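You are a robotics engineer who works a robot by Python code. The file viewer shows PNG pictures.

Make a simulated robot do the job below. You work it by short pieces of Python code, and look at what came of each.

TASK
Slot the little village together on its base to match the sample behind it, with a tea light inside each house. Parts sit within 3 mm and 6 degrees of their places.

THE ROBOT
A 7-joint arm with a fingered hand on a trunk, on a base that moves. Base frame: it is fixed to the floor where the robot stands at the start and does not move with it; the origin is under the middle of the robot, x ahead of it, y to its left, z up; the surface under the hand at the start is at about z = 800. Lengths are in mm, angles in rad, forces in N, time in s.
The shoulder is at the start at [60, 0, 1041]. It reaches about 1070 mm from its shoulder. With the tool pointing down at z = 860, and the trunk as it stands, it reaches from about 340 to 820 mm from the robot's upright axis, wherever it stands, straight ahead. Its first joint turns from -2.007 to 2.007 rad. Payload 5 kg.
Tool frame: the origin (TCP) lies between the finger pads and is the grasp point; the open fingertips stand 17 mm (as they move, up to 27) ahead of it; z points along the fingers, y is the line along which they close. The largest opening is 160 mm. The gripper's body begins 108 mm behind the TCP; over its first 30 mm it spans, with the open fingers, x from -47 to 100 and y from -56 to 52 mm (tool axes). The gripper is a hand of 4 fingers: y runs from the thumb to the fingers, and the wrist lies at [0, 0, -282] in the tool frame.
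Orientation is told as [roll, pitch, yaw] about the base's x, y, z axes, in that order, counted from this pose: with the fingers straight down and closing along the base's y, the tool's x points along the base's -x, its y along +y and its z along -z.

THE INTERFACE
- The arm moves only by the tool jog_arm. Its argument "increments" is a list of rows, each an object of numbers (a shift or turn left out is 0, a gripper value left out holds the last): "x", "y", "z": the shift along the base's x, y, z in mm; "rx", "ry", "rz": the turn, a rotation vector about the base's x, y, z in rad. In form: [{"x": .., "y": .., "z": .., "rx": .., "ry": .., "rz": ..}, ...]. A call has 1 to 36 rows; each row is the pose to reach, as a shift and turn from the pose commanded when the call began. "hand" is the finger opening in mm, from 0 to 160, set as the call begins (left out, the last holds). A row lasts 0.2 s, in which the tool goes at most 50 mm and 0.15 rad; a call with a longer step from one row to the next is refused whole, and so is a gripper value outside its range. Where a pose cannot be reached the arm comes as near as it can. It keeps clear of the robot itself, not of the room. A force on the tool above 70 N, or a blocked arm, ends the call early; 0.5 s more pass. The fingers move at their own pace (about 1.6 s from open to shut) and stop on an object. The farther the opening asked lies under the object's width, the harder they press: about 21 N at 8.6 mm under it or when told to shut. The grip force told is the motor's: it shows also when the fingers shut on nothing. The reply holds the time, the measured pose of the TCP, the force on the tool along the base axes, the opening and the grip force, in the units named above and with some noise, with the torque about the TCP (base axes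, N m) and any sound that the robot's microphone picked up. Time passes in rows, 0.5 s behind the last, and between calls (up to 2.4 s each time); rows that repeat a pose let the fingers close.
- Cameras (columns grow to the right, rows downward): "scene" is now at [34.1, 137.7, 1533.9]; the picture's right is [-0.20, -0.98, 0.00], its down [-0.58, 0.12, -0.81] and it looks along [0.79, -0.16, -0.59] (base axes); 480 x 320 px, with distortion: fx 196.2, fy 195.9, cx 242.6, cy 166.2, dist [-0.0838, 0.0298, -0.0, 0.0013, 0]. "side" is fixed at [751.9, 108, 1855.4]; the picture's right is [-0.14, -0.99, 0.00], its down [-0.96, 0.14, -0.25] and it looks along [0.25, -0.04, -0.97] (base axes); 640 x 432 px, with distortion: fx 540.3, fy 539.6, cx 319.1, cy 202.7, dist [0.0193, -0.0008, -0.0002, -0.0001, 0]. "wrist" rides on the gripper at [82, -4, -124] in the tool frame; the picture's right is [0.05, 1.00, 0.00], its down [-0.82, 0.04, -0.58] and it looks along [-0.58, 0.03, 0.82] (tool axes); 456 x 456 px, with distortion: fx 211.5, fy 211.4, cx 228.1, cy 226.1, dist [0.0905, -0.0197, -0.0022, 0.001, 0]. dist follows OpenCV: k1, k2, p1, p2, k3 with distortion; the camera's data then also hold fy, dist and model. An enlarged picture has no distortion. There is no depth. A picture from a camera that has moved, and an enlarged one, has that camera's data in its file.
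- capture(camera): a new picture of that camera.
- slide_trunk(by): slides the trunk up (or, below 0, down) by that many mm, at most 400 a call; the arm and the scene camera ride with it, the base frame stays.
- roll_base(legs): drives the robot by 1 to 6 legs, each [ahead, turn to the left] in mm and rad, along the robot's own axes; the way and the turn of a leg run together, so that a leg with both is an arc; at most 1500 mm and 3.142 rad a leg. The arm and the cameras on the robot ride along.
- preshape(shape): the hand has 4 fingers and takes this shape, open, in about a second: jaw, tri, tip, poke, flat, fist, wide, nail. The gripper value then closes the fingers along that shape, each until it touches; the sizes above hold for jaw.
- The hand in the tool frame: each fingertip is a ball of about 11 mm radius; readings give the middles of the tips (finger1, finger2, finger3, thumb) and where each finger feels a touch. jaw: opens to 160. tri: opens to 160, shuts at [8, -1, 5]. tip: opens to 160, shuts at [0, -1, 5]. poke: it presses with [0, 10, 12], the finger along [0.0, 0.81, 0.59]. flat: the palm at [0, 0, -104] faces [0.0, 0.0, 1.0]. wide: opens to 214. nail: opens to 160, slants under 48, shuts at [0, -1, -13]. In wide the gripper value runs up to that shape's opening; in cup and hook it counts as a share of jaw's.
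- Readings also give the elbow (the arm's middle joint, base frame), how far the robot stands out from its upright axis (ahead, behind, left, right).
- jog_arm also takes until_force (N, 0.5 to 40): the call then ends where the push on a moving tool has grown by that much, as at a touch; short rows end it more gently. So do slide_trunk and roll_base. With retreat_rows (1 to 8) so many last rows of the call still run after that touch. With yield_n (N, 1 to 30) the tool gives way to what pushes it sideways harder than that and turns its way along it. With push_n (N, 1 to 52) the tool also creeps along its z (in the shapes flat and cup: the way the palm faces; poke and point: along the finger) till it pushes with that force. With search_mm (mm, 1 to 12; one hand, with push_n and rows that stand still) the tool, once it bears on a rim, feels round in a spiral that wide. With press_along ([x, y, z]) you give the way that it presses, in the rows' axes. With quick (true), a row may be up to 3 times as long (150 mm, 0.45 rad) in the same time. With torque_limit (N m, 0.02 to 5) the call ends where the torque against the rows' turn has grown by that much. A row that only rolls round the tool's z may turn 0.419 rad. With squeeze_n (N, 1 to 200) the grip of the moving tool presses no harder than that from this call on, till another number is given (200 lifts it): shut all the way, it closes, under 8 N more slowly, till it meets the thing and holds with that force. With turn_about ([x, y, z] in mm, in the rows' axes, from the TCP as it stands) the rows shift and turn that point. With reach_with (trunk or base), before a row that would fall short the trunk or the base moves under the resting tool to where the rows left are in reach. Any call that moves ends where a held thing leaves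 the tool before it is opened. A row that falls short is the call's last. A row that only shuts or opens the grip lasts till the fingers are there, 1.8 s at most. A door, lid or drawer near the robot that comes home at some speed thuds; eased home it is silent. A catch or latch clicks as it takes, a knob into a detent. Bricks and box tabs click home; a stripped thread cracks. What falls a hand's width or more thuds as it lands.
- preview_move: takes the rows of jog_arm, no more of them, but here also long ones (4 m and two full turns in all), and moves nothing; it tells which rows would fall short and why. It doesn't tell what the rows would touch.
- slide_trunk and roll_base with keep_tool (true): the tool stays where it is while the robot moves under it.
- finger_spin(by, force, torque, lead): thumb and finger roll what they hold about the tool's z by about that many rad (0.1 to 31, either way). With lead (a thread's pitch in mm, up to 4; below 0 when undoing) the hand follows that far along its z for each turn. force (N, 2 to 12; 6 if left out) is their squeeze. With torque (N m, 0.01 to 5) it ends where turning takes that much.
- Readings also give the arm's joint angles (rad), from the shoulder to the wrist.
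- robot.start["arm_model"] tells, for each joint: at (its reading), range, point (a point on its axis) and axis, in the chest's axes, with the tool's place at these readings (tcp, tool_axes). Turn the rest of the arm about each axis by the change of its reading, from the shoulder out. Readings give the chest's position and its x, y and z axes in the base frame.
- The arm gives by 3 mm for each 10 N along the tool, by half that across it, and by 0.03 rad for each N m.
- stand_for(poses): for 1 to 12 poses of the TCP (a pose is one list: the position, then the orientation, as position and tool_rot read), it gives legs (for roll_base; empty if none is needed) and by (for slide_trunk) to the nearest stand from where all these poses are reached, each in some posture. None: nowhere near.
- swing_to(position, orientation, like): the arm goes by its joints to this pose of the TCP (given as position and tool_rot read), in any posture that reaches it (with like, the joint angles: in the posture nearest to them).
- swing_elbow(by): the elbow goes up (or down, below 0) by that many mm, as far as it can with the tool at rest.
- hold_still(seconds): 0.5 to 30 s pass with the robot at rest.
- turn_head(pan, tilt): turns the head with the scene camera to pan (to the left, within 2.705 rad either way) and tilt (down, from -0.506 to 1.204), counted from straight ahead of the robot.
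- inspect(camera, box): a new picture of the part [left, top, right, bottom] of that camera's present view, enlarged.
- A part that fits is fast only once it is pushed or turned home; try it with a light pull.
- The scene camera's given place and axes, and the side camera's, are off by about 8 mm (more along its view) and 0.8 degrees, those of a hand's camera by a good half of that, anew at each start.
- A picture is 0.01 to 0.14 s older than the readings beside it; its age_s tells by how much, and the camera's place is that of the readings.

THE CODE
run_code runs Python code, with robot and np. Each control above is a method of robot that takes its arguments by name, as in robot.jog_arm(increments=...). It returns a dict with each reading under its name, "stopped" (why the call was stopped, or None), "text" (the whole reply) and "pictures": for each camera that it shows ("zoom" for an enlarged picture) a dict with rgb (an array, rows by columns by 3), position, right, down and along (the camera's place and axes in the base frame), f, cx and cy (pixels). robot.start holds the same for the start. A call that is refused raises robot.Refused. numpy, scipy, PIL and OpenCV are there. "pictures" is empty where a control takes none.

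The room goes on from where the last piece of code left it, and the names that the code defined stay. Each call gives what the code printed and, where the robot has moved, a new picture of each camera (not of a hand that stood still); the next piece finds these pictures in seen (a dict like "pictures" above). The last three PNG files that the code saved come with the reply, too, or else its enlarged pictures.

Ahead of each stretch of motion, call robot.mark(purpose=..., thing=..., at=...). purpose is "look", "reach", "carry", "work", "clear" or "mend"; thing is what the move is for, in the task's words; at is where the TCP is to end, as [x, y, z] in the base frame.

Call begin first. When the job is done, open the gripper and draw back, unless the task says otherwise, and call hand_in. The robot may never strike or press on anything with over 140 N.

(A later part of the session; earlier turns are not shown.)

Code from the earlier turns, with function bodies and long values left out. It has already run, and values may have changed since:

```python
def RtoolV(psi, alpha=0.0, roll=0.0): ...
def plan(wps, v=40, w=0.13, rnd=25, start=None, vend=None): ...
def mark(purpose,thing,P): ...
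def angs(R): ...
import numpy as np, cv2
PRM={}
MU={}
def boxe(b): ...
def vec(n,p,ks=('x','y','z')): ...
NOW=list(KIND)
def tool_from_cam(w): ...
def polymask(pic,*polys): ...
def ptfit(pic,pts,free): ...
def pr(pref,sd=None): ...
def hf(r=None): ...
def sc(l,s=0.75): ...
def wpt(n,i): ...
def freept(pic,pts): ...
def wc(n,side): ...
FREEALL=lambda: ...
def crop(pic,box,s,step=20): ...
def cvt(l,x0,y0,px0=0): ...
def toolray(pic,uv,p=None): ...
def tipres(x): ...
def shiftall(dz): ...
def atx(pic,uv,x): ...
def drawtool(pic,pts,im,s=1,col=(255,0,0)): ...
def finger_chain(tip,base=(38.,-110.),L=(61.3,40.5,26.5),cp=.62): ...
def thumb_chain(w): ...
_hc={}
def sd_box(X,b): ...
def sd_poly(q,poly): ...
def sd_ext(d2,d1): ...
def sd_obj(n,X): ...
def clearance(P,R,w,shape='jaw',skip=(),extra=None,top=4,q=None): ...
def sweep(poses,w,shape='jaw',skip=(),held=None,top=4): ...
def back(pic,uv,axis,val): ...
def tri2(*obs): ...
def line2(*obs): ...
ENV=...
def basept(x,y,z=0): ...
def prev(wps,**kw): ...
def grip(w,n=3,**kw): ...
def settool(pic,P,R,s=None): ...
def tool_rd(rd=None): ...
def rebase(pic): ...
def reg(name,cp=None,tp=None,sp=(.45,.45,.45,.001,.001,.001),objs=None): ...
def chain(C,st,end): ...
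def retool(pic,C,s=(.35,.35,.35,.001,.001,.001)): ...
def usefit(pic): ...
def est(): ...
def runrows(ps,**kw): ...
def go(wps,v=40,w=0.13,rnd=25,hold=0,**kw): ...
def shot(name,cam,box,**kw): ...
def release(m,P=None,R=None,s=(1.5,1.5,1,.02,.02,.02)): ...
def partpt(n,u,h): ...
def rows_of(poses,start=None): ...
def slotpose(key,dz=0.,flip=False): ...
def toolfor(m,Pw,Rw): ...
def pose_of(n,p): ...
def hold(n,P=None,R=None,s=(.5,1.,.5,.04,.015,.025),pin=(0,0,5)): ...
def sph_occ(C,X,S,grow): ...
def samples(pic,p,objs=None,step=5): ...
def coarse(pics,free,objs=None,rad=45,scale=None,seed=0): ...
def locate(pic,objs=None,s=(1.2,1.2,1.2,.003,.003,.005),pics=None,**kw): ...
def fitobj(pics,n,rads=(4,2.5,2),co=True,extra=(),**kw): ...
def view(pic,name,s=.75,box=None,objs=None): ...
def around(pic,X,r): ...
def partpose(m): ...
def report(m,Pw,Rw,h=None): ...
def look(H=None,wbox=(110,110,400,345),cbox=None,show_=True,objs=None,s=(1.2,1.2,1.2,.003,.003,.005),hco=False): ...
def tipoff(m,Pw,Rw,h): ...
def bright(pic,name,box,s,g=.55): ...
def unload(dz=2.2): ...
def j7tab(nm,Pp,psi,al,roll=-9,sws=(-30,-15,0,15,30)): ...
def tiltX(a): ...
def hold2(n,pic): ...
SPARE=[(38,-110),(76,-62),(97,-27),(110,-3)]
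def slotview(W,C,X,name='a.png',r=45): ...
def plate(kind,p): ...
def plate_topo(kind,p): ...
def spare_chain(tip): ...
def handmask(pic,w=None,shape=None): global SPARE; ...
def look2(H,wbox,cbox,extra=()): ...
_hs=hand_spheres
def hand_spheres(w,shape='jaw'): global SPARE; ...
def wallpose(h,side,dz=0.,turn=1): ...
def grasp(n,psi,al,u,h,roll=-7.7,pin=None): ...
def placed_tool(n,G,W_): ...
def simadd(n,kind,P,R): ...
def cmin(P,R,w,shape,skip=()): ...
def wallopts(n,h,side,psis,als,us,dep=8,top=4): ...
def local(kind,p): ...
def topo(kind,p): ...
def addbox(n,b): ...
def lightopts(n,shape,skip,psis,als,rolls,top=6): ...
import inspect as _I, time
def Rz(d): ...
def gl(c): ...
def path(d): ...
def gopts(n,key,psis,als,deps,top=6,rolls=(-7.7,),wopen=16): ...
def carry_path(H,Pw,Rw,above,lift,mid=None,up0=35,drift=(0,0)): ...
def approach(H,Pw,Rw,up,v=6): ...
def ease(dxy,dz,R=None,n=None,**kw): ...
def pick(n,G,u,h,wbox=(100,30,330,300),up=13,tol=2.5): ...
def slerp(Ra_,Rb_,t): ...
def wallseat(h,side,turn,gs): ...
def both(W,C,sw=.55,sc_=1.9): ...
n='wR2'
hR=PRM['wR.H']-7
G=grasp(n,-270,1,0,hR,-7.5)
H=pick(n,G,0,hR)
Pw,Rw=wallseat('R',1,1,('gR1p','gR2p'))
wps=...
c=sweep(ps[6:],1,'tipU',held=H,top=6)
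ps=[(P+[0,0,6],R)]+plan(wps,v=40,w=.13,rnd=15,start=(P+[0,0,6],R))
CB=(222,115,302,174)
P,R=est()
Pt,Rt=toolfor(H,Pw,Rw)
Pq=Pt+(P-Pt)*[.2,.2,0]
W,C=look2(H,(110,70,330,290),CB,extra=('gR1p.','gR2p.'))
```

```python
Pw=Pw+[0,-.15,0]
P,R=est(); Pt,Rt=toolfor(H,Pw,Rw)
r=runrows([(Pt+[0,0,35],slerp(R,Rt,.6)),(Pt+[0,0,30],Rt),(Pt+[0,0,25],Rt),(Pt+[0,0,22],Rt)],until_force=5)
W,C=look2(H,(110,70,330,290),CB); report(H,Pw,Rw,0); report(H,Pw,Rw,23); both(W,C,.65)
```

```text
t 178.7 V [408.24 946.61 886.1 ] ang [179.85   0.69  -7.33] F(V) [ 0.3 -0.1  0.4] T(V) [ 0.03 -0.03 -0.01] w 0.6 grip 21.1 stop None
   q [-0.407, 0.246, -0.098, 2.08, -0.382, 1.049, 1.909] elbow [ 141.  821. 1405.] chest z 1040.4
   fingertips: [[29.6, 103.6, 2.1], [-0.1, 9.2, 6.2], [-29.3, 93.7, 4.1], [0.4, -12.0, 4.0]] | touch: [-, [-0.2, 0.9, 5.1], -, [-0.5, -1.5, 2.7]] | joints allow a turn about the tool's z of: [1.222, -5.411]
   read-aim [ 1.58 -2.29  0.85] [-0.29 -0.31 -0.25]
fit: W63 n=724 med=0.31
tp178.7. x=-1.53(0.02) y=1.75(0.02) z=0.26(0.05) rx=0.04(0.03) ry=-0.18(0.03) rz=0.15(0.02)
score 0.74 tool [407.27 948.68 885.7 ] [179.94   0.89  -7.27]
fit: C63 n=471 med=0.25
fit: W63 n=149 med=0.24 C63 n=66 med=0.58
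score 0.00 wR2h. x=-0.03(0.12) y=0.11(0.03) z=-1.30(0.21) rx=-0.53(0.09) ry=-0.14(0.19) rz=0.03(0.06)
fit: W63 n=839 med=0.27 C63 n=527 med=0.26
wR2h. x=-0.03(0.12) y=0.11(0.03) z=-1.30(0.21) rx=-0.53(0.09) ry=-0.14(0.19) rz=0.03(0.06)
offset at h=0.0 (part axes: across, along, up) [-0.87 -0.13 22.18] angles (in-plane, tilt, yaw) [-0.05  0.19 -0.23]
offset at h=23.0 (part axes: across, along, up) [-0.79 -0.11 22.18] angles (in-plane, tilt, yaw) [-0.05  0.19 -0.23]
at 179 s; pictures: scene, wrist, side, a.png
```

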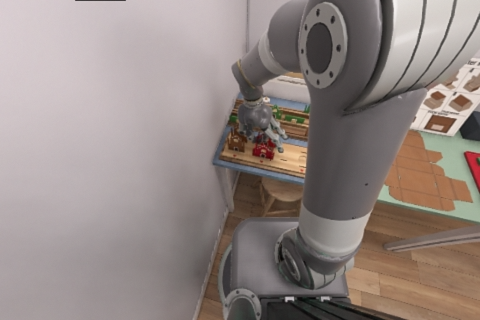

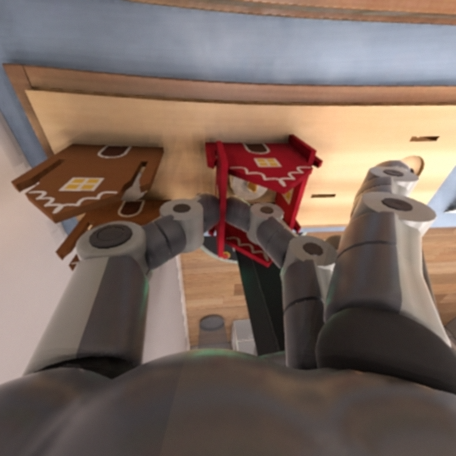

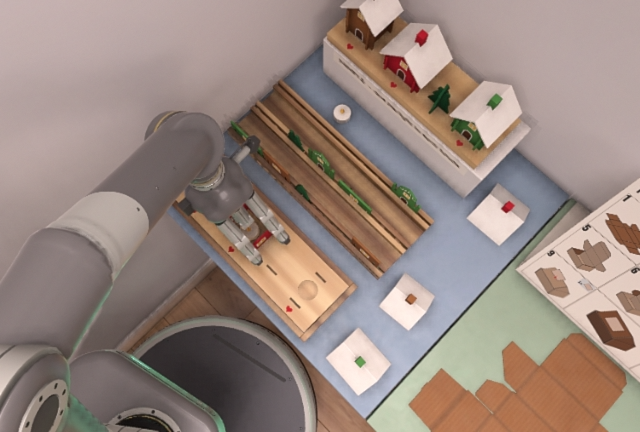

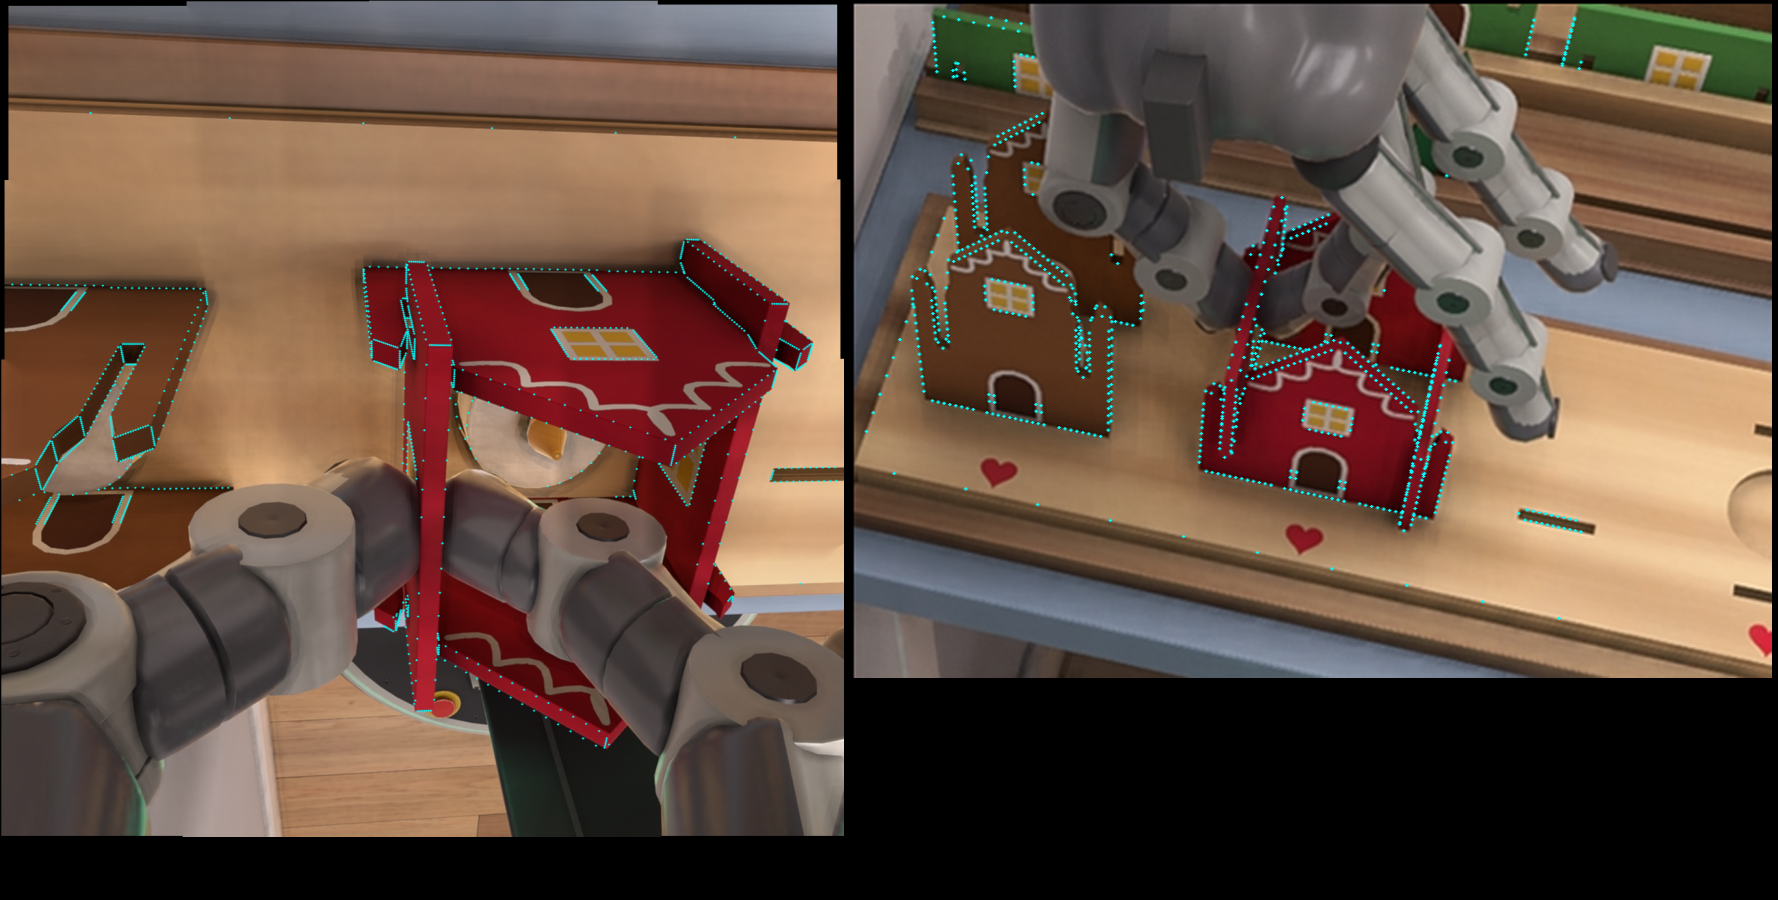

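```python
P,R=est(); e=tipoff(H,Pw,Rw,15); Pq=P-e*[.8,.8,1]
mark('work','red wall',Pq)
r=runrows([(Pq+[0,0,z],R) for z in (21,18,14,9,5,2,0,-1.2)],until_force=6)
W,C=look2(H,(110,70,330,290),CB); report(H,Pw,Rw,0); report(H,Pw,Rw,23); both(W,C,.65)
```

```text
t 180.7 V [408.41 947.35 863.6 ] ang [179.85   0.69  -7.33] F(V) [0.1 0.8 0.2] T(V) [0.01 0.02 0.01] w 0.6 grip 21.1 stop None
   q [-0.405, 0.286, -0.098, 2.098, -0.361, 0.981, 1.934] elbow [ 155.  831. 1403.] chest z 1040.4
   fingertips: [[29.6, 103.6, 2.1], [-0.1, 9.2, 6.2], [-29.3, 93.7, 4.1], [0.4, -12.0, 4.0]] | touch: [-, [0.1, 2.6, 5.1], -, [0.3, -2.5, 4.0]] | joints allow a turn about the tool's z of: [3.142, -5.411]
   read-aim [ 1.65 -2.2   1.11] [-0.07 -0.17 -0.06]
fit: W64 n=734 med=0.36
tp180.7. x=-1.26(0.02) y=1.49(0.01) z=1.13(0.04) rx=-0.00(0.03) ry=-0.25(0.03) rz=0.22(0.02)
score 0.68 tool [407.44 949.08 863.19] [-179.99    0.82   -7.32]
fit: C64 n=431 med=0.26
fit: W64 n=123 med=0.17 C64 n=46 med=0.37
score 0.00 wR2h. x=-0.20(0.14) y=0.11(0.04) z=-1.08(0.39) rx=-0.49(0.10) ry=-0.18(0.15) rz=0.01(0.07)
fit: W64 n=757 med=0.26 C64 n=467 med=0.26
wR2h. x=-0.23(0.20) y=0.11(0.04) z=-0.84(0.48) rx=-0.45(0.12) ry=-0.02(0.37) rz=-0.00(0.07)
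offset at h=0.0 (part axes: across, along, up) [-0.51 -0.22 -0.77] angles (in-plane, tilt, yaw) [-0.23  0.15 -0.1 ]
offset at h=23.0 (part axes: across, along, up) [-0.45 -0.13 -0.77] angles (in-plane, tilt, yaw) [-0.23  0.15 -0.1 ]
at 181 s; pictures: scene, wrist, side, a.png
```

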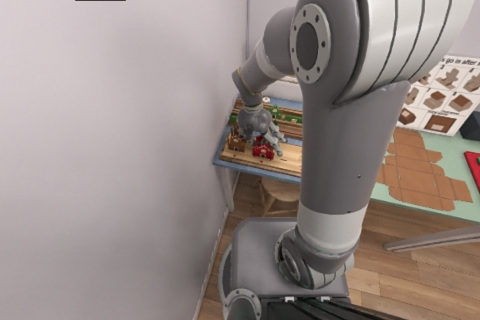

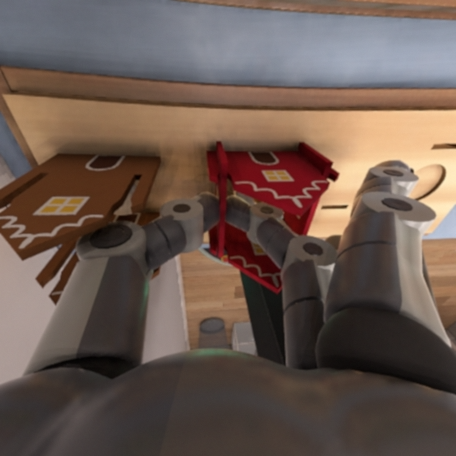

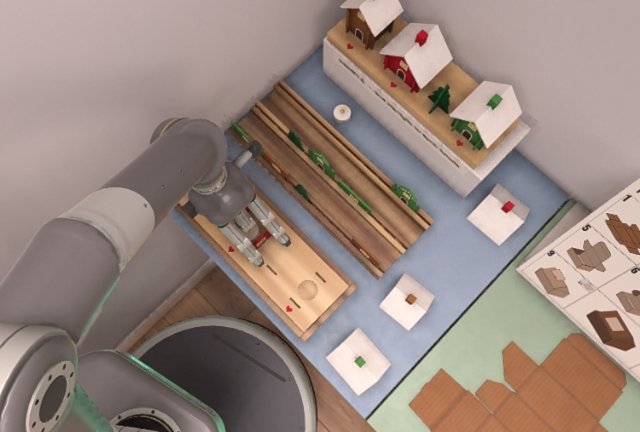

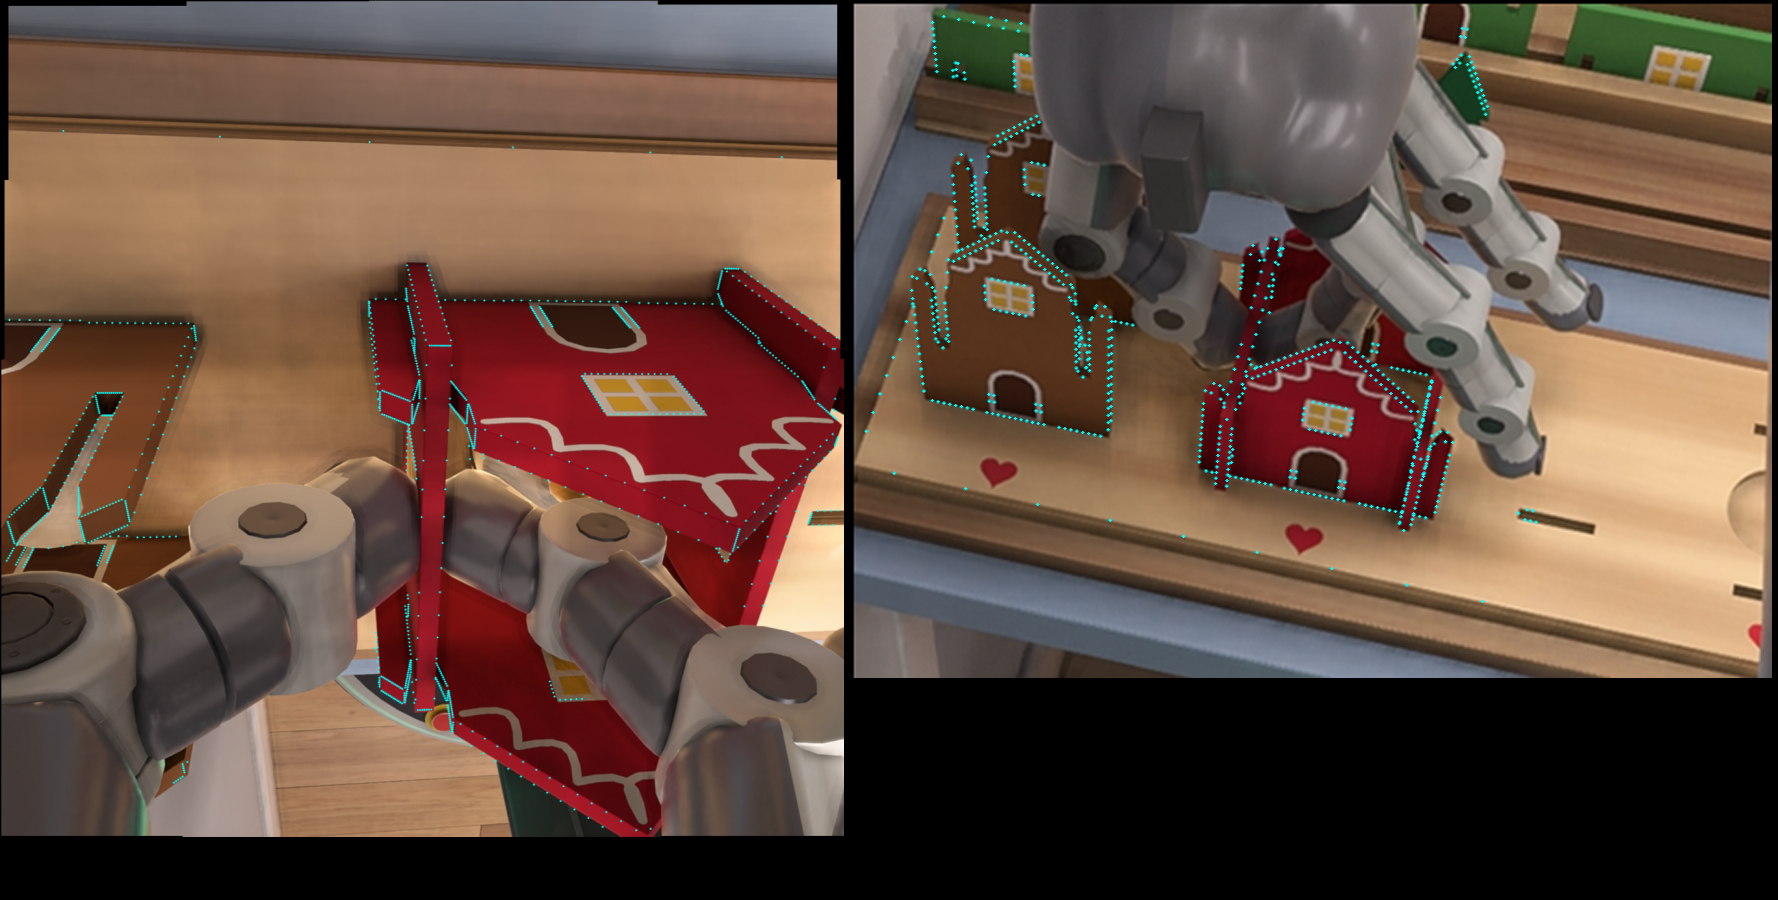

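```python
wp=release(H,Pw,Rw,s=(.4,.4,.4,.005,.01,.005))
P,R=est()
mark('clear','red wall',P+[0,0,28])
r=runrows([(P+[0,0,0],R),(P+[0,-.3,0],R),(P+[0,-.6,5],R),(P+[0,-.6,17],R),(P+[0,-.6,28],R)],hand=12)
pcs=look(None,wbox=(110,70,330,290),cbox=CB,objs=[m for m in NOW if m!=wp]); fitobj(pcs,wp,co=False); print(vec(wp,PRM)-Pw); both(*pcs,.65)
lightopts('l1','tipO',(),range(-240,-119,10),(-36,-30,-24,-18,-12),(-2,),top=6)
lightopts('l1','tipO',(),range(-40,51,8),(4,8,12,16,20),(-2,),top=10)
```

```text
t 183.0 V [408.92 945.85 891.4 ] ang [179.85   1.15  -7.56] F(V) [ 0.24 -0.18  0.6 ] T(V) [-0.01  0.03 -0.02] w 12.4 grip 0.1 stop None
   q [-0.407, 0.243, -0.099, 2.072, -0.386, 1.072, 1.897] elbow [ 143.  822. 1405.] chest z 1040.4
   fingertips: [[30.4, 122.4, -13.5], [-0.5, 15.6, 5.7], [-30.4, 124.5, -14.9], [0.1, -17.7, 3.7]] | joints allow a turn about the tool's z of: [1.222, -5.411]
   read-aim [ 1.27 -1.94 -0.26] [-0.23  0.33 -0.09]
fit: W65 n=809 med=0.36
tp183.0. x=-2.25(0.03) y=2.16(0.02) z=0.77(0.05) rx=-0.03(0.03) ry=0.04(0.03) rz=0.21(0.02)
score 0.73 tool [406.45 949.15 890.82] [179.99   1.1   -7.34]
fit: C65 n=557 med=0.30
fit: W65 n=153 med=0.20 C65 n=60 med=0.38
score 0.00 wR2p. x=407.12(0.12) y=948.14(0.05) z=820.05(0.22) rx=0.05(0.19) ry=-0.07(0.09) rz=90.11(0.06)
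[ 0.31 -0.39 -0.09]
l1 tipO
   ((-1.0, 'rail3', 'f+0.j2'), -210, -18, -2, 1.7)
   ((-2.1, 'rail3', 'f+0.j2'), -210, -24, -2, 1.7)
   ((-2.1, 'rail3', 'f-30.2'), -200, -30, -2, 1.7)
   ((-2.4, 'rail3', 'f-30.2'), -200, -24, -2, 1.7)
   ((-2.7, 'rackfloor', 'f-30.2'), -200, -36, -2, 1.4)
   ((-2.7, 'rail3', 'f-30.j2'), -170, -36, -2, 1.4)
l1 tipO
   ((2.6, 'rail3', 'f+30.2'), 24, 12, -2, 1.7)
   ((2.1, 'rail3', 'f+30.2'), 24, 8, -2, 1.7)
   ((1.9, 'rail3', 'f+0.j2'), 24, 16, -2, 1.7)
   ((0.1, 'ped', 'f-30.2'), -8, 20, -2, 1.7)
   ((-1.5, 'rail3', 'f+0.j2'), 32, 12, -2, 1.7)
   ((-2.1, 'ped', 'f-30.2'), -8, 16, -2, 1.7)
   ((-2.1, 'rail3', 'f+0.j2'), 32, 16, -2, 1.7)
   ((-2.6, 'rail3', 'f+0.j2'), 32, 20, -2, 1.7)
   ((-3.3, 'sbase', 'box'), 24, 4, -2, 1.7)
   ((-3.4, 'rail3', 'f+30.2'), 0, 8, -2, 1.7)
at 183 s; pictures: scene, wrist, side, a.png
```

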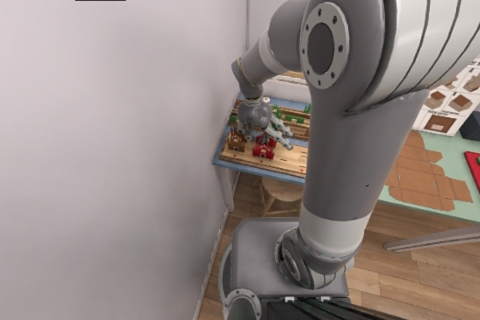

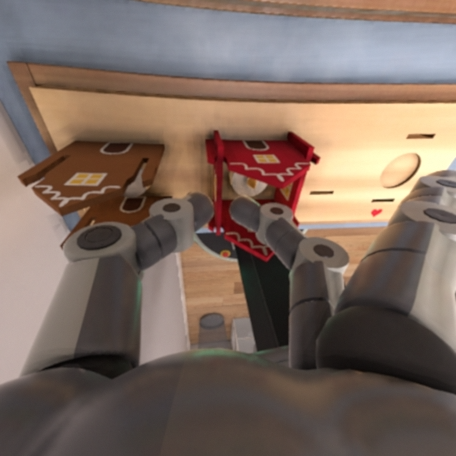

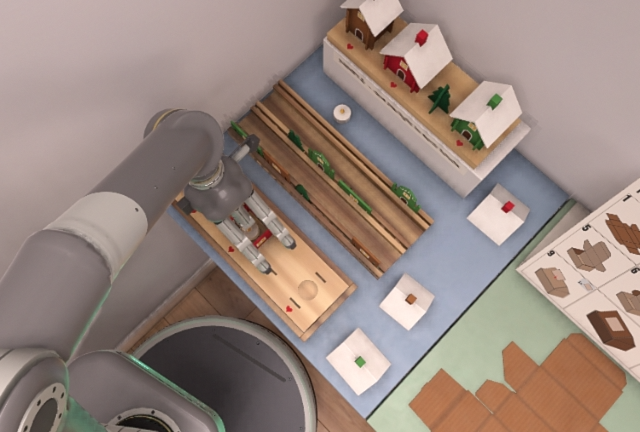

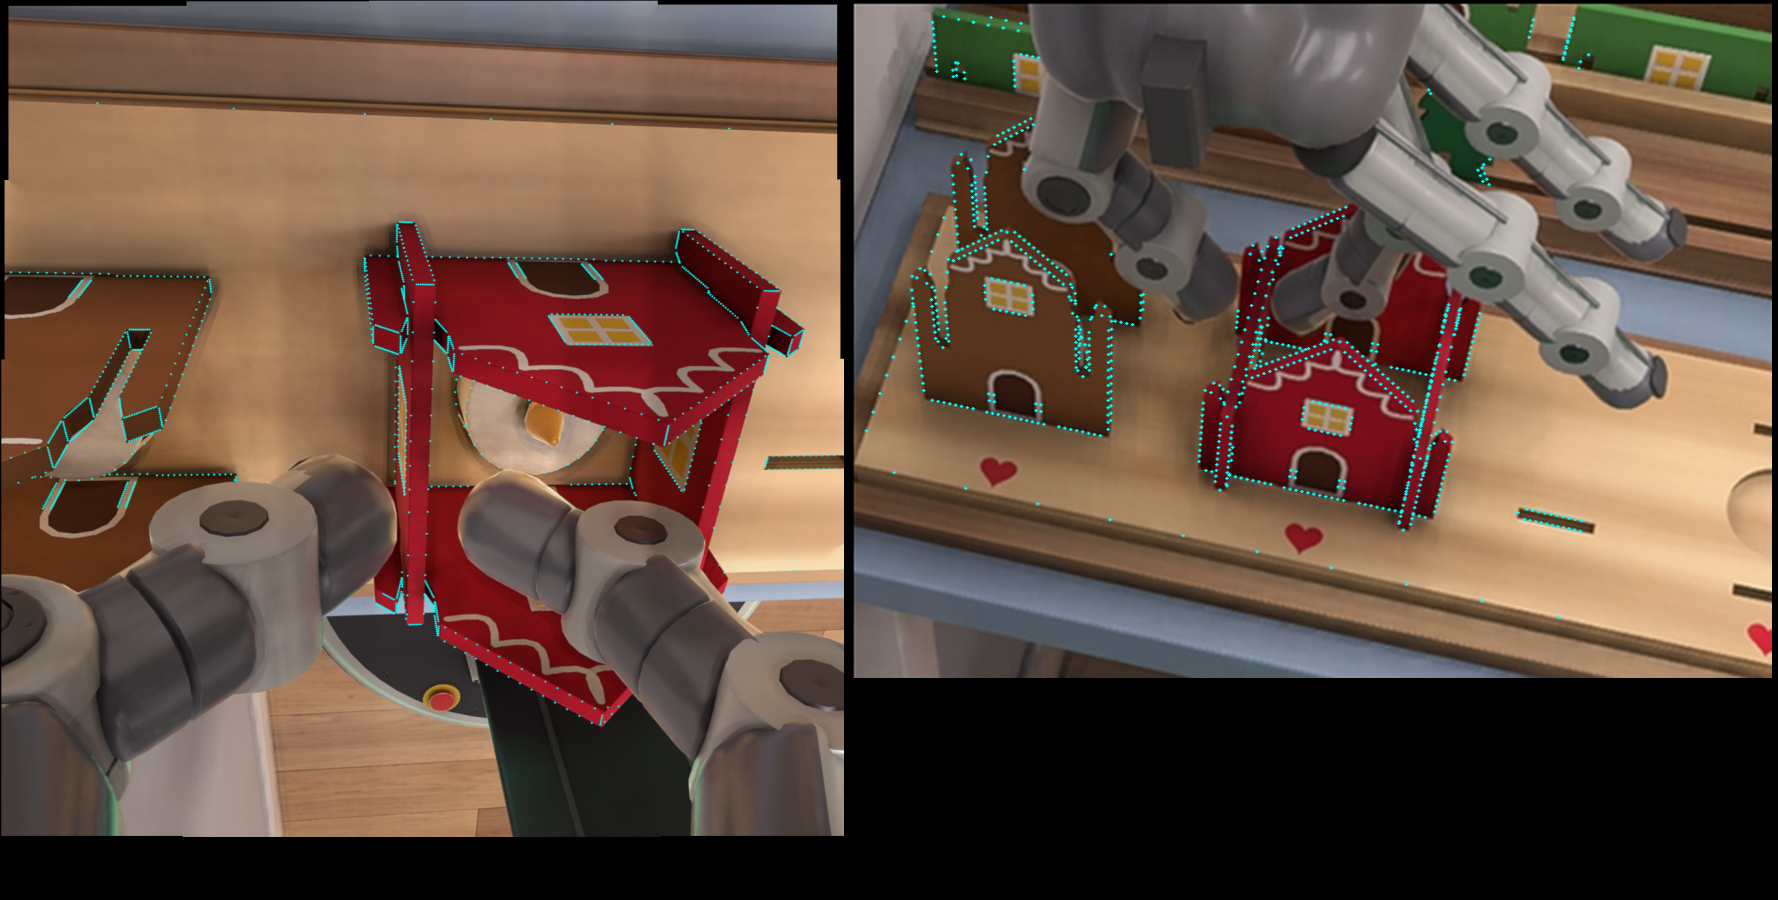

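```python
_hs3=hand_spheres
_hc3={}
def hand_spheres(w,shape='jaw'):
    global SPARE
    if shape!='tipL': return _hs3(w,shape)
    key=round(w,1)
    if key not in _hc3:
        keep=SPARE; SS=[];NN=[]
        for i,t_ in enumerate([(124,-15),(114,-6),(104,.5)]):
            SPARE=spare_chain(t_); _hc.clear(); S,N=_hs(w,'tip'); m=np.ones(len(N),bool) if i==0 else (np.char.startswith(N,'f+30')|np.char.startswith(N,'f-30')); SS.append(S[m]);NN.append(N[m])
        SPARE=keep;_hc.clear(); _hc3[key]=(np.vstack(SS),np.concatenate(NN))
    return _hc3[key]
print({k:v for k,v in ENV.items()})
L=vec('l1',PRM); o=[]
def lgrasp(L,psi,al,ro,ht=16.6):
    R=RtoolV(psi,al,ro); P=L-R@np.array([0,0.,5.]); P[2]=L[2]+ht-(R@np.array([0,-27,3.9]))[2]; return P,R
t0=time.time()
for psi,als in [(p,(-30,-25,-20,-15,-10)) for p in range(-236,-159,6)]+[(p,(5,10,15,20,25)) for p in range(-16,57,6)]:
    for al in als:
        for ro in (-2,-4.5):
            P,R=lgrasp(L,psi,al,ro)
            c=min(cmin(P,R,44,'tipO',('l1','table')),cmin(P,R,31,'tipL',('l1','table')))
            o.append((c,psi,al,ro))
o.sort(key=lambda x:-x[0][0])
for x in o[:22]: print(x)
print(time.time()-t0)
```

```text
{'wall': (-500, 1500, 1115.5, 1300, 0, 2500), 'table': (319, 919, -100, 1114, 700, 799.4), 'ped': (759.5, 900, 665.8, 1067, 790, 926.2), 'sbase': (762.5, 886, 688, 1061, 920, 951), 'sG': (778, 875, 695, 783, 950, 1060), 'sR': (782, 870, 848, 951, 950, 1062), 'sB': (788, 866, 968, 1055, 950, 1077), 'sT': (777, 832, 789, 844, 950, 1035), 'rackfloor': (518.5, 677.5, 675, 1110, 790, 803.5), 'rail1': (520.8, 544.7, 675, 1110, 790, 817.5), 'rail2': (585.8, 610, 675, 1110, 790, 819.7), 'rail3': (651.2, 675.5, 675, 1110, 790, 825.5)}
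((1.0, 'ped', 'f+30.2'), -176, -15, -4.5)
((1.0, 'ped', 'f-30.2'), -4, 15, -4.5)
((0.8, 'ped', 'th.j1'), -212, -15, -4.5)
((0.8, 'ped', 'th.j1'), 32, 15, -4.5)
((-0.1, 'rail3', 'f-30.2'), -206, -20, -4.5)
((-0.1, 'rail3', 'f+30.2'), 26, 20, -4.5)
((-0.3, 'rail3', 'f+0.j2'), -206, -25, -4.5)
((-0.6, 'rail3', 'f-30.2'), -206, -15, -4.5)
((-0.6, 'rail3', 'f+30.2'), 26, 15, -4.5)
((-0.7, 'rail3', 'f+0.j2'), -212, -20, -4.5)
((-0.7, 'ped', 'f-30.2'), -4, 10, -4.5)
((-0.7, 'rail3', 'f+0.j2'), 32, 20, -4.5)
((-0.8, 'rail3', 'f-30.2'), -176, -20, -4.5)
((-0.8, 'rail3', 'f-30.j2'), -176, -15, -2)
((-0.8, 'rail3', 'f+30.j2'), -4, 15, -2)
((-0.8, 'rail3', 'f+30.2'), -4, 20, -4.5)
((-1.1, 'rail3', 'f+30.2'), 26, 10, -4.5)
((-1.2, 'rail3', 'f-30.2'), -206, -20, -2)
((-1.3, 'rail3', 'f+30.2'), 26, 5, -4.5)
((-1.4, 'rail3', 'f+0.j2'), -206, -30, -4.5)
((-1.5, 'rail3', 'f+0.j2'), -212, -15, -2)
((-1.5, 'ped', 'f-30.2'), -4, 10, -2)
8.084452152252197
at 183 s; pictures: none, as the robot has not moved
```

```python
o=[]
for psi in (-179,-178,-177,-176,-175,-174):
    for al in (-24,-21,-18,-15):
        for ro in (-3,-4.5,-6):
            P,R=lgrasp(L,psi,al,ro)
            c=min(cmin(P,R,44,'tipO',('l1','table')),cmin(P,R,31,'tipL',('l1','table')))
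            o.append((c,psi,al,ro))
o.sort(key=lambda x:-x[0][0])
for x in o[:10]: print(x)
for psi,al,ro in [x[1:] for x in o[:2]]+[(-176,-18,-4.5)]:
    P,R=lgrasp(L,psi,al,ro); print(psi,al,ro,P); print('  ',clearance(P,R,44,'tipO',skip=('l1',),top=7)); print('  ',clearance(P,R,31,'tipL',skip=('l1',),top=7)); print('   finger centre above table',(P+R@[0,27,6.5])[2]-L[2], 'spare',[np.round(P+R@[x,y,z]) for x in(30,-30) for y,z in((124,-15),(104,.5))])
S,N=hand_spheres(31,'tipL'); print(sorted(set(N))); print(S[N=='cam'], S[N=='f+30.2'])
```

```text
((1.7, 'ped', 'f+30.2'), -176, -15, -6)
((1.2, 'ped', 'f+30.2'), -175, -18, -6)
((1.0, 'ped', 'f+30.2'), -176, -15, -4.5)
((0.7, 'rail3', 'f-30.2'), -175, -21, -6)
((0.7, 'ped', 'f+30.2'), -174, -21, -6)
((0.4, 'rail3', 'f-30.2'), -176, -18, -6)
((0.3, 'ped', 'f+30.2'), -176, -15, -3)
((0.3, 'ped', 'f+30.2'), -175, -18, -4.5)
((0.1, 'rail3', 'f-30.2'), -176, -18, -4.5)
((-0.0, 'rail3', 'f-30.2'), -177, -15, -6)
-176 -15 -6 [713.43 966.61 822.56]
   [(2.7, 'table', 'th.2'), (3.7, 'ped', 'f+30.2'), (4.4, 'rail3', 'f-30.2'), (5.6, 'sB', 'cam'), (6.8, 'sbase', 'cam'), (19.4, 'sR', 'cam'), (22.6, 'rackfloor', 'f-30.2')]
   [(1.7, 'ped', 'f+30.2'), (1.7, 'rail3', 'f-30.2'), (3.7, 'table', 'th.2'), (5.6, 'sB', 'cam'), (6.8, 'sbase', 'cam'), (13.5, 'rackfloor', 'f-30.2'), (19.4, 'sR', 'cam')]
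   finger centre above table 19.55455468441687 spare [array([744., 847., 857.]), array([747., 865., 840.]), array([686., 843., 842.]), array([689., 861., 825.])]
-175 -18 -6 [713.18 966.57 822.46]
   [(2.7, 'table', 'th.2'), (3.5, 'ped', 'f+30.2'), (4.2, 'rail3', 'f-30.2'), (9.9, 'sbase', 'cam'), (14.4, 'sB', 'cam'), (21.1, 'rackfloor', 'f-30.2'), (24.3, 'sR', 'cam')]
   [(1.2, 'ped', 'f+30.2'), (2.1, 'rail3', 'f-30.2'), (3.7, 'table', 'th.2'), (9.9, 'sbase', 'cam'), (12.7, 'rackfloor', 'f-30.2'), (14.4, 'sB', 'cam'), (24.3, 'sR', 'cam')]
   finger centre above table 19.50907273507778 spare [array([744., 847., 858.]), array([747., 866., 842.]), array([687., 842., 840.]), array([691., 861., 823.])]
-176 -18 -4.5 [713.19 966.47 821.8 ]
   [(1.5, 'rail3', 'f-30.2'), (2.9, 'table', 'th.2'), (4.5, 'ped', 'f+30.2'), (9.4, 'sbase', 'cam'), (14.0, 'sB', 'cam'), (17.4, 'rackfloor', 'f-30.2'), (20.5, 'sR', 'cam')]
   [(0.1, 'rail3', 'f-30.2'), (2.1, 'ped', 'f+30.2'), (3.7, 'table', 'th.2'), (9.4, 'sbase', 'cam'), (9.5, 'rackfloor', 'f-30.2'), (14.0, 'sB', 'cam'), (20.5, 'sR', 'cam')]
   finger centre above table 18.164303560966346 spare [array([743., 846., 855.]), array([747., 865., 838.]), array([686., 842., 836.]), array([690., 861., 820.])]
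[np.str_('box'), np.str_('cam'), np.str_('f+0.0'), np.str_('f+0.1'), np.str_('f+0.2'), np.str_('f+0.j1'), np.str_('f+0.j2'), np.str_('f+30.0'), np.str_('f+30.1'), np.str_('f+30.2'), np.str_('f+30.j1'), np.str_('f+30.j2'), np.str_('f-30.0'), np.str_('f-30.1'), np.str_('f-30.2'), np.str_('f-30.j1'), np.str_('f-30.j2'), np.str_('neck'), np.str_('palm'), np.str_('th.0'), np.str_('th.1'), np.str_('th.2'), np.str_('th.j1'), np.str_('th.j2'), np.str_('wrist')]
[[  45.      2.   -138.      8.  ]
 [  48.64    2.   -137.73    8.  ]
 [  52.27    2.   -137.45    8.  ]
 [  55.91    2.   -137.18    8.  ]
 [  59.55    2.   -136.91    8.  ]
 [  63.18    2.   -136.64    8.  ]
 [  66.82    2.   -136.36    8.  ]
 [  70.45    2.   -136.09    8.  ]
 [  74.09    2.   -135.82    8.  ]
 [  77.73    2.   -135.55    8.  ]
 [  81.36    2.   -135.27    8.  ]
 [  85.      2.   -135.      8.  ]
 [  90.      2.   -133.     16.  ]
 [  91.5     2.   -136.     16.  ]
 [  93.      2.   -139.     16.  ]] [[ 30.   107.68 -35.88  11.3 ]
 [ 30.   110.01 -32.9   11.26]
 [ 30.   112.35 -29.92  11.21]
 [ 30.   114.68 -26.93  11.17]
 [ 30.   117.01 -23.95  11.13]
 [ 30.   119.34 -20.97  11.09]
 [ 30.   121.67 -17.98  11.04]
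 [ 30.   124.   -15.    11.  ]
 [ 30.    98.06 -27.81  11.3 ]
 [ 30.   100.3  -24.75  11.26]
 [ 30.   102.53 -21.69  11.21]
 [ 30.   104.76 -18.64  11.17]
 [ 30.   107.   -15.58  11.13]
 [ 30.   109.23 -12.52  11.09]
 [ 30.   111.47  -9.47  11.04]
 [ 30.   113.7   -6.41  11.  ]
 [ 30.    90.2  -22.6   11.3 ]
 [ 30.    92.14 -19.35  11.26]
 [ 30.    94.08 -16.1   11.21]
 [ 30.    96.02 -12.85  11.17]
 [ 30.    97.97  -9.6   11.13]
 [ 30.    99.91  -6.35  11.09]
 [ 30.   101.85  -3.1   11.04]
 [ 30.   103.79   0.15  11.  ]]
at 183 s; pictures: none, as the robot has not moved
```

```python
n='l1'; Pg,Rg=lgrasp(L,-175.5,-17.5,-3.2); print(Pg,clearance(Pg,Rg,44,'tipO',skip=(n,),top=6))
P,R=est()
wps=[(P+[0,0,30],R),(P+[5,0,68],R),(P+[70,0,80],slerp(R,Rg,.4)),(Pg+[-85,0,140],Rg),(Pg+[-25,0,90],Rg),(Pg+[-7,0,42],Rg)]
ps=plan(wps,v=5,w=.02,rnd=15,start=(P,R)); print(sweep(ps[1:8],12,'tipO',top=5)); print(sweep(ps[1:8],46,'tipO',top=5)); print(sweep(ps[8:],46,'tipO',top=8))
print(sweep(plan([(Pg+[0,0,25],Rg),(Pg,Rg)],v=3,rnd=4,start=wps[-1]),46,'tipO',top=8))
prev(wps+[(Pg,Rg)],rnd=15); j7tab('l1',Pg,-175.5,-17.5,-3)
```

```text
[713.24 966.34 821.24] [(2.3, 'rail3', 'f-30.2'), (2.4, 'ped', 'f+30.2'), (3.1, 'table', 'th.2'), (8.4, 'sbase', 'cam'), (12.4, 'sB', 'cam'), (15.6, 'rackfloor', 'f-30.2')]
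[(11.9, 'gB2p', 'th.j1', 0), (13.2, 'gB1p', 'th.j1', 0), (15.2, 'gR2p', 'f+0.j2', 0), (16.0, 'gR1p', 'f+0.j2', 0), (16.7, 'wR2p', 'th.2', 0)]
[(8.9, 'gB2p', 'th.j2', 0), (9.1, 'gB1p', 'th.j2', 0), (16.5, 'gR2p', 'f+0.2', 1), (17.5, 'gR1p', 'f+0.2', 0), (27.6, 'wR2p', 'th.2', 0)]
[(9.4, 'ped', 'f+30.2', 77), (19.4, 'sB', 'cam', 77), (20.0, 'sbase', 'f+30.j2', 76), (22.5, 'sR', 'cam', 77), (23.6, 'gB2p', 'th.2', 0), (23.9, 'gR1p', 'f+0.2', 0), (25.1, 'gB1p', 'th.2', 0), (25.3, 'gR2p', 'f+0.2', 0)]
[(2.3, 'rail3', 'f-30.2', 16), (2.4, 'ped', 'f+30.2', 7), (3.0, 'table', 'th.2', 16), (4.7, 'l1', 'th.2', 15), (8.4, 'sbase', 'cam', 16), (12.4, 'sB', 'cam', 8), (15.6, 'rackfloor', 'f-30.2', 16), (17.4, 'sR', 'cam', 8)]
every row is in reach
l1 -175.5 -17.5 -30: j7 2.18 j6 1.00 elY 747 | -15: j7 2.05 j6 0.85 elY 798 | 0: j7 1.83 j6 0.77 elY 853 | 15: j7 1.55 j6 0.77 elY 908 | 30: j7 1.28 j6 0.85 elY 960
at 183 s; pictures: scene, wrist, side
```

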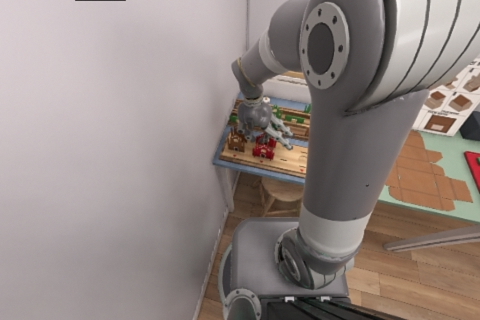

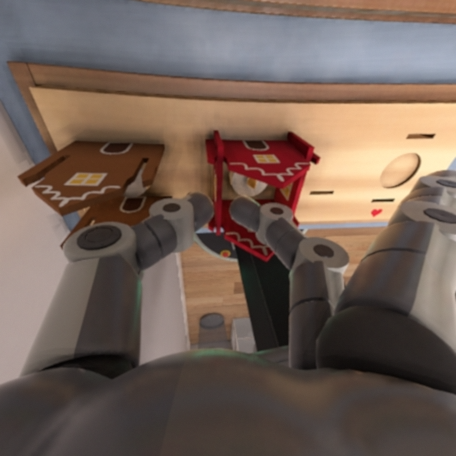

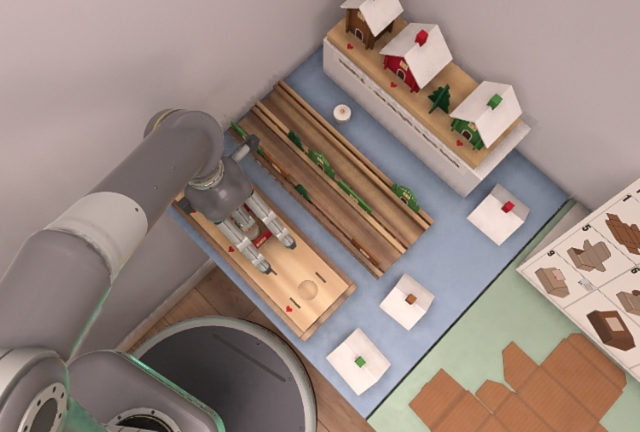

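```python
mark('reach','tea light',Pg)
wps[-1]=(Pg+[-8,0,42],Rg)
r=go(wps,v=40,rnd=15,hand=46)
pcs=look(None,wbox=(90,60,400,345),objs=[m for m in NOW if m!=n]); fitobj(pcs,n,co=False); view(pcs[0],'a.png',0.5)
L=vec(n,PRM); Pg,Rg=lgrasp(L,-175.5,-17.5,-3.2); print(est()[0]-Pg)
```

```text
t 186.1 V [710.22 964.29 863.  ] ang [-175.85  -17.48   -3.04] F(V) [-0.5  0.5 -0.6] T(V) [-0.01 -0.   -0.02] w 46.5 grip 0.0 stop None
   q [-0.19, 0.702, -0.098, 1.445, -0.337, 0.841, 1.731] elbow [ 290.  861. 1312.] chest z 1040.6
   fingertips: [[30.4, 122.4, -13.5], [0.0, 32.7, 6.1], [-30.4, 124.5, -14.9], [0.4, -35.5, 4.2]] | joints allow a turn about the tool's z of: [2.269, -5.061]
   read-aim [ 4.83 -2.47 -0.43] [ 0.1  -0.01 -0.3 ]
fit: W66 n=372 med=0.21
tp186.1. x=1.09(0.11) y=2.71(0.16) z=-0.94(0.23) rx=-0.14(0.06) ry=0.14(0.11) rz=0.03(0.08)
score 0.60 tool [708.58 966.9  861.53] [-175.65  -17.37   -3.23]
fit: W66 n=41 med=0.20
score 0.00 l1. x=714.88(0.10) y=966.21(0.06) z=799.76(0.45) rx=0.00 ry=0.00 rz=0.00
[-4.78  0.53 40.02]
at 186 s; pictures: scene, wrist, side, a.png
```

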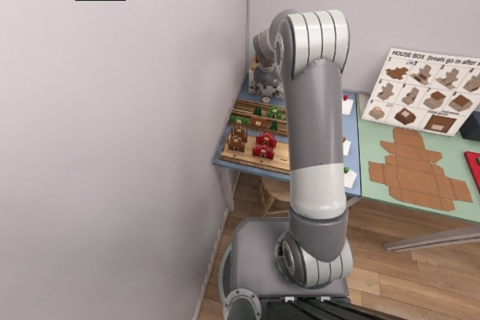

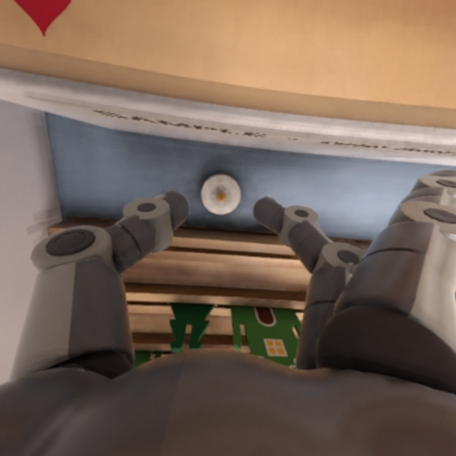

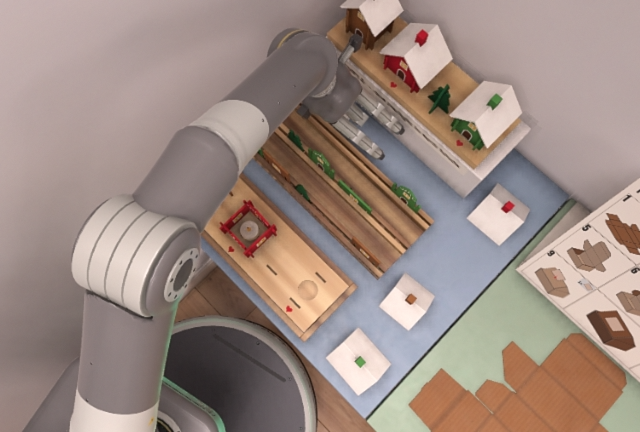

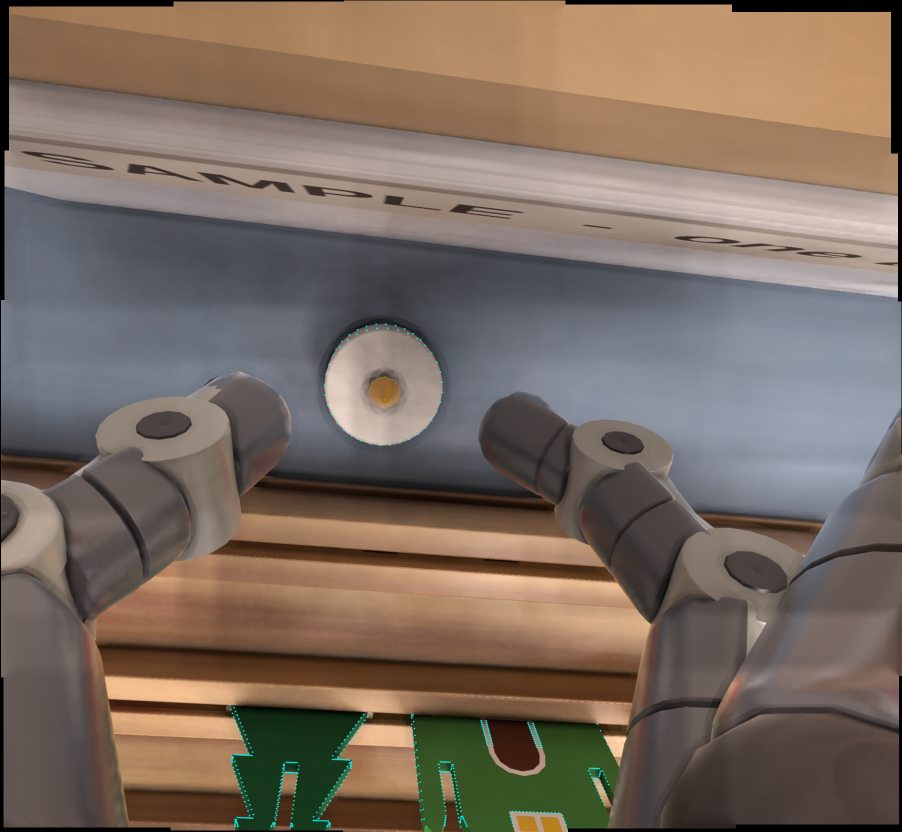

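```python
PRM['l1.z']=MU['l1.z']=799.5; L=vec(n,PRM); Pg,Rg=lgrasp(L,-175.5,-17.5,-3.2)
P,R=est(); Pq=Pg+[-.6,-.3,0]
r=runrows([(Pq+[-2,0,36],Rg),(Pq+[-.7,0,30],Rg),(Pq+[0,0,25],Rg),(Pq+[0,0,20],Rg),(Pq+[0,0,15],Rg),(Pq+[0,0,10],Rg),(Pq+[0,0,7],Rg)],until_force=4)
pcs=look(None,wbox=(90,60,440,360)); view(pcs[0],'a.png',0.5); P,R=est(); print(P-Pg); print(clearance(P-[0,0,P[2]-Pg[2]],R,46,'tipO',skip=(n,),top=5))
```

```text
t 188.0 V [711.78 961.51 831.  ] ang [-175.22  -17.48   -3.09] F(V) [ 0.48 -0.36  0.4 ] T(V) [0.05 0.   0.01] w 46.5 grip 0.0 stop None
   q [-0.187, 0.749, -0.098, 1.456, -0.316, 0.773, 1.745] elbow [ 303.  865. 1298.] chest z 1040.6
   fingertips: [[30.4, 122.4, -13.5], [0.0, 32.7, 6.1], [-30.4, 124.5, -14.9], [0.4, -35.5, 4.2]] | joints allow a turn about the tool's z of: [2.269, -5.236]
   read-aim [-1.13 -3.86  1.77] [0.07 0.04 0.28]
fit: W67 n=154 med=0.14
tp188.0. x=-0.76(0.06) y=2.36(0.07) z=-0.12(0.21) rx=-0.14(0.14) ry=0.22(0.11) rz=0.40(0.03)
score 0.88 tool [710.91 965.73 829.08] [-175.14  -17.42   -3.19]
[-2.45 -0.64  7.82]
[(0.9, 'rail3', 'f-30.2'), (3.0, 'table', 'th.2'), (3.9, 'ped', 'f+30.2'), (8.8, 'sbase', 'cam'), (14.6, 'sB', 'cam')]
at 188 s; pictures: scene, wrist, side, a.png
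```

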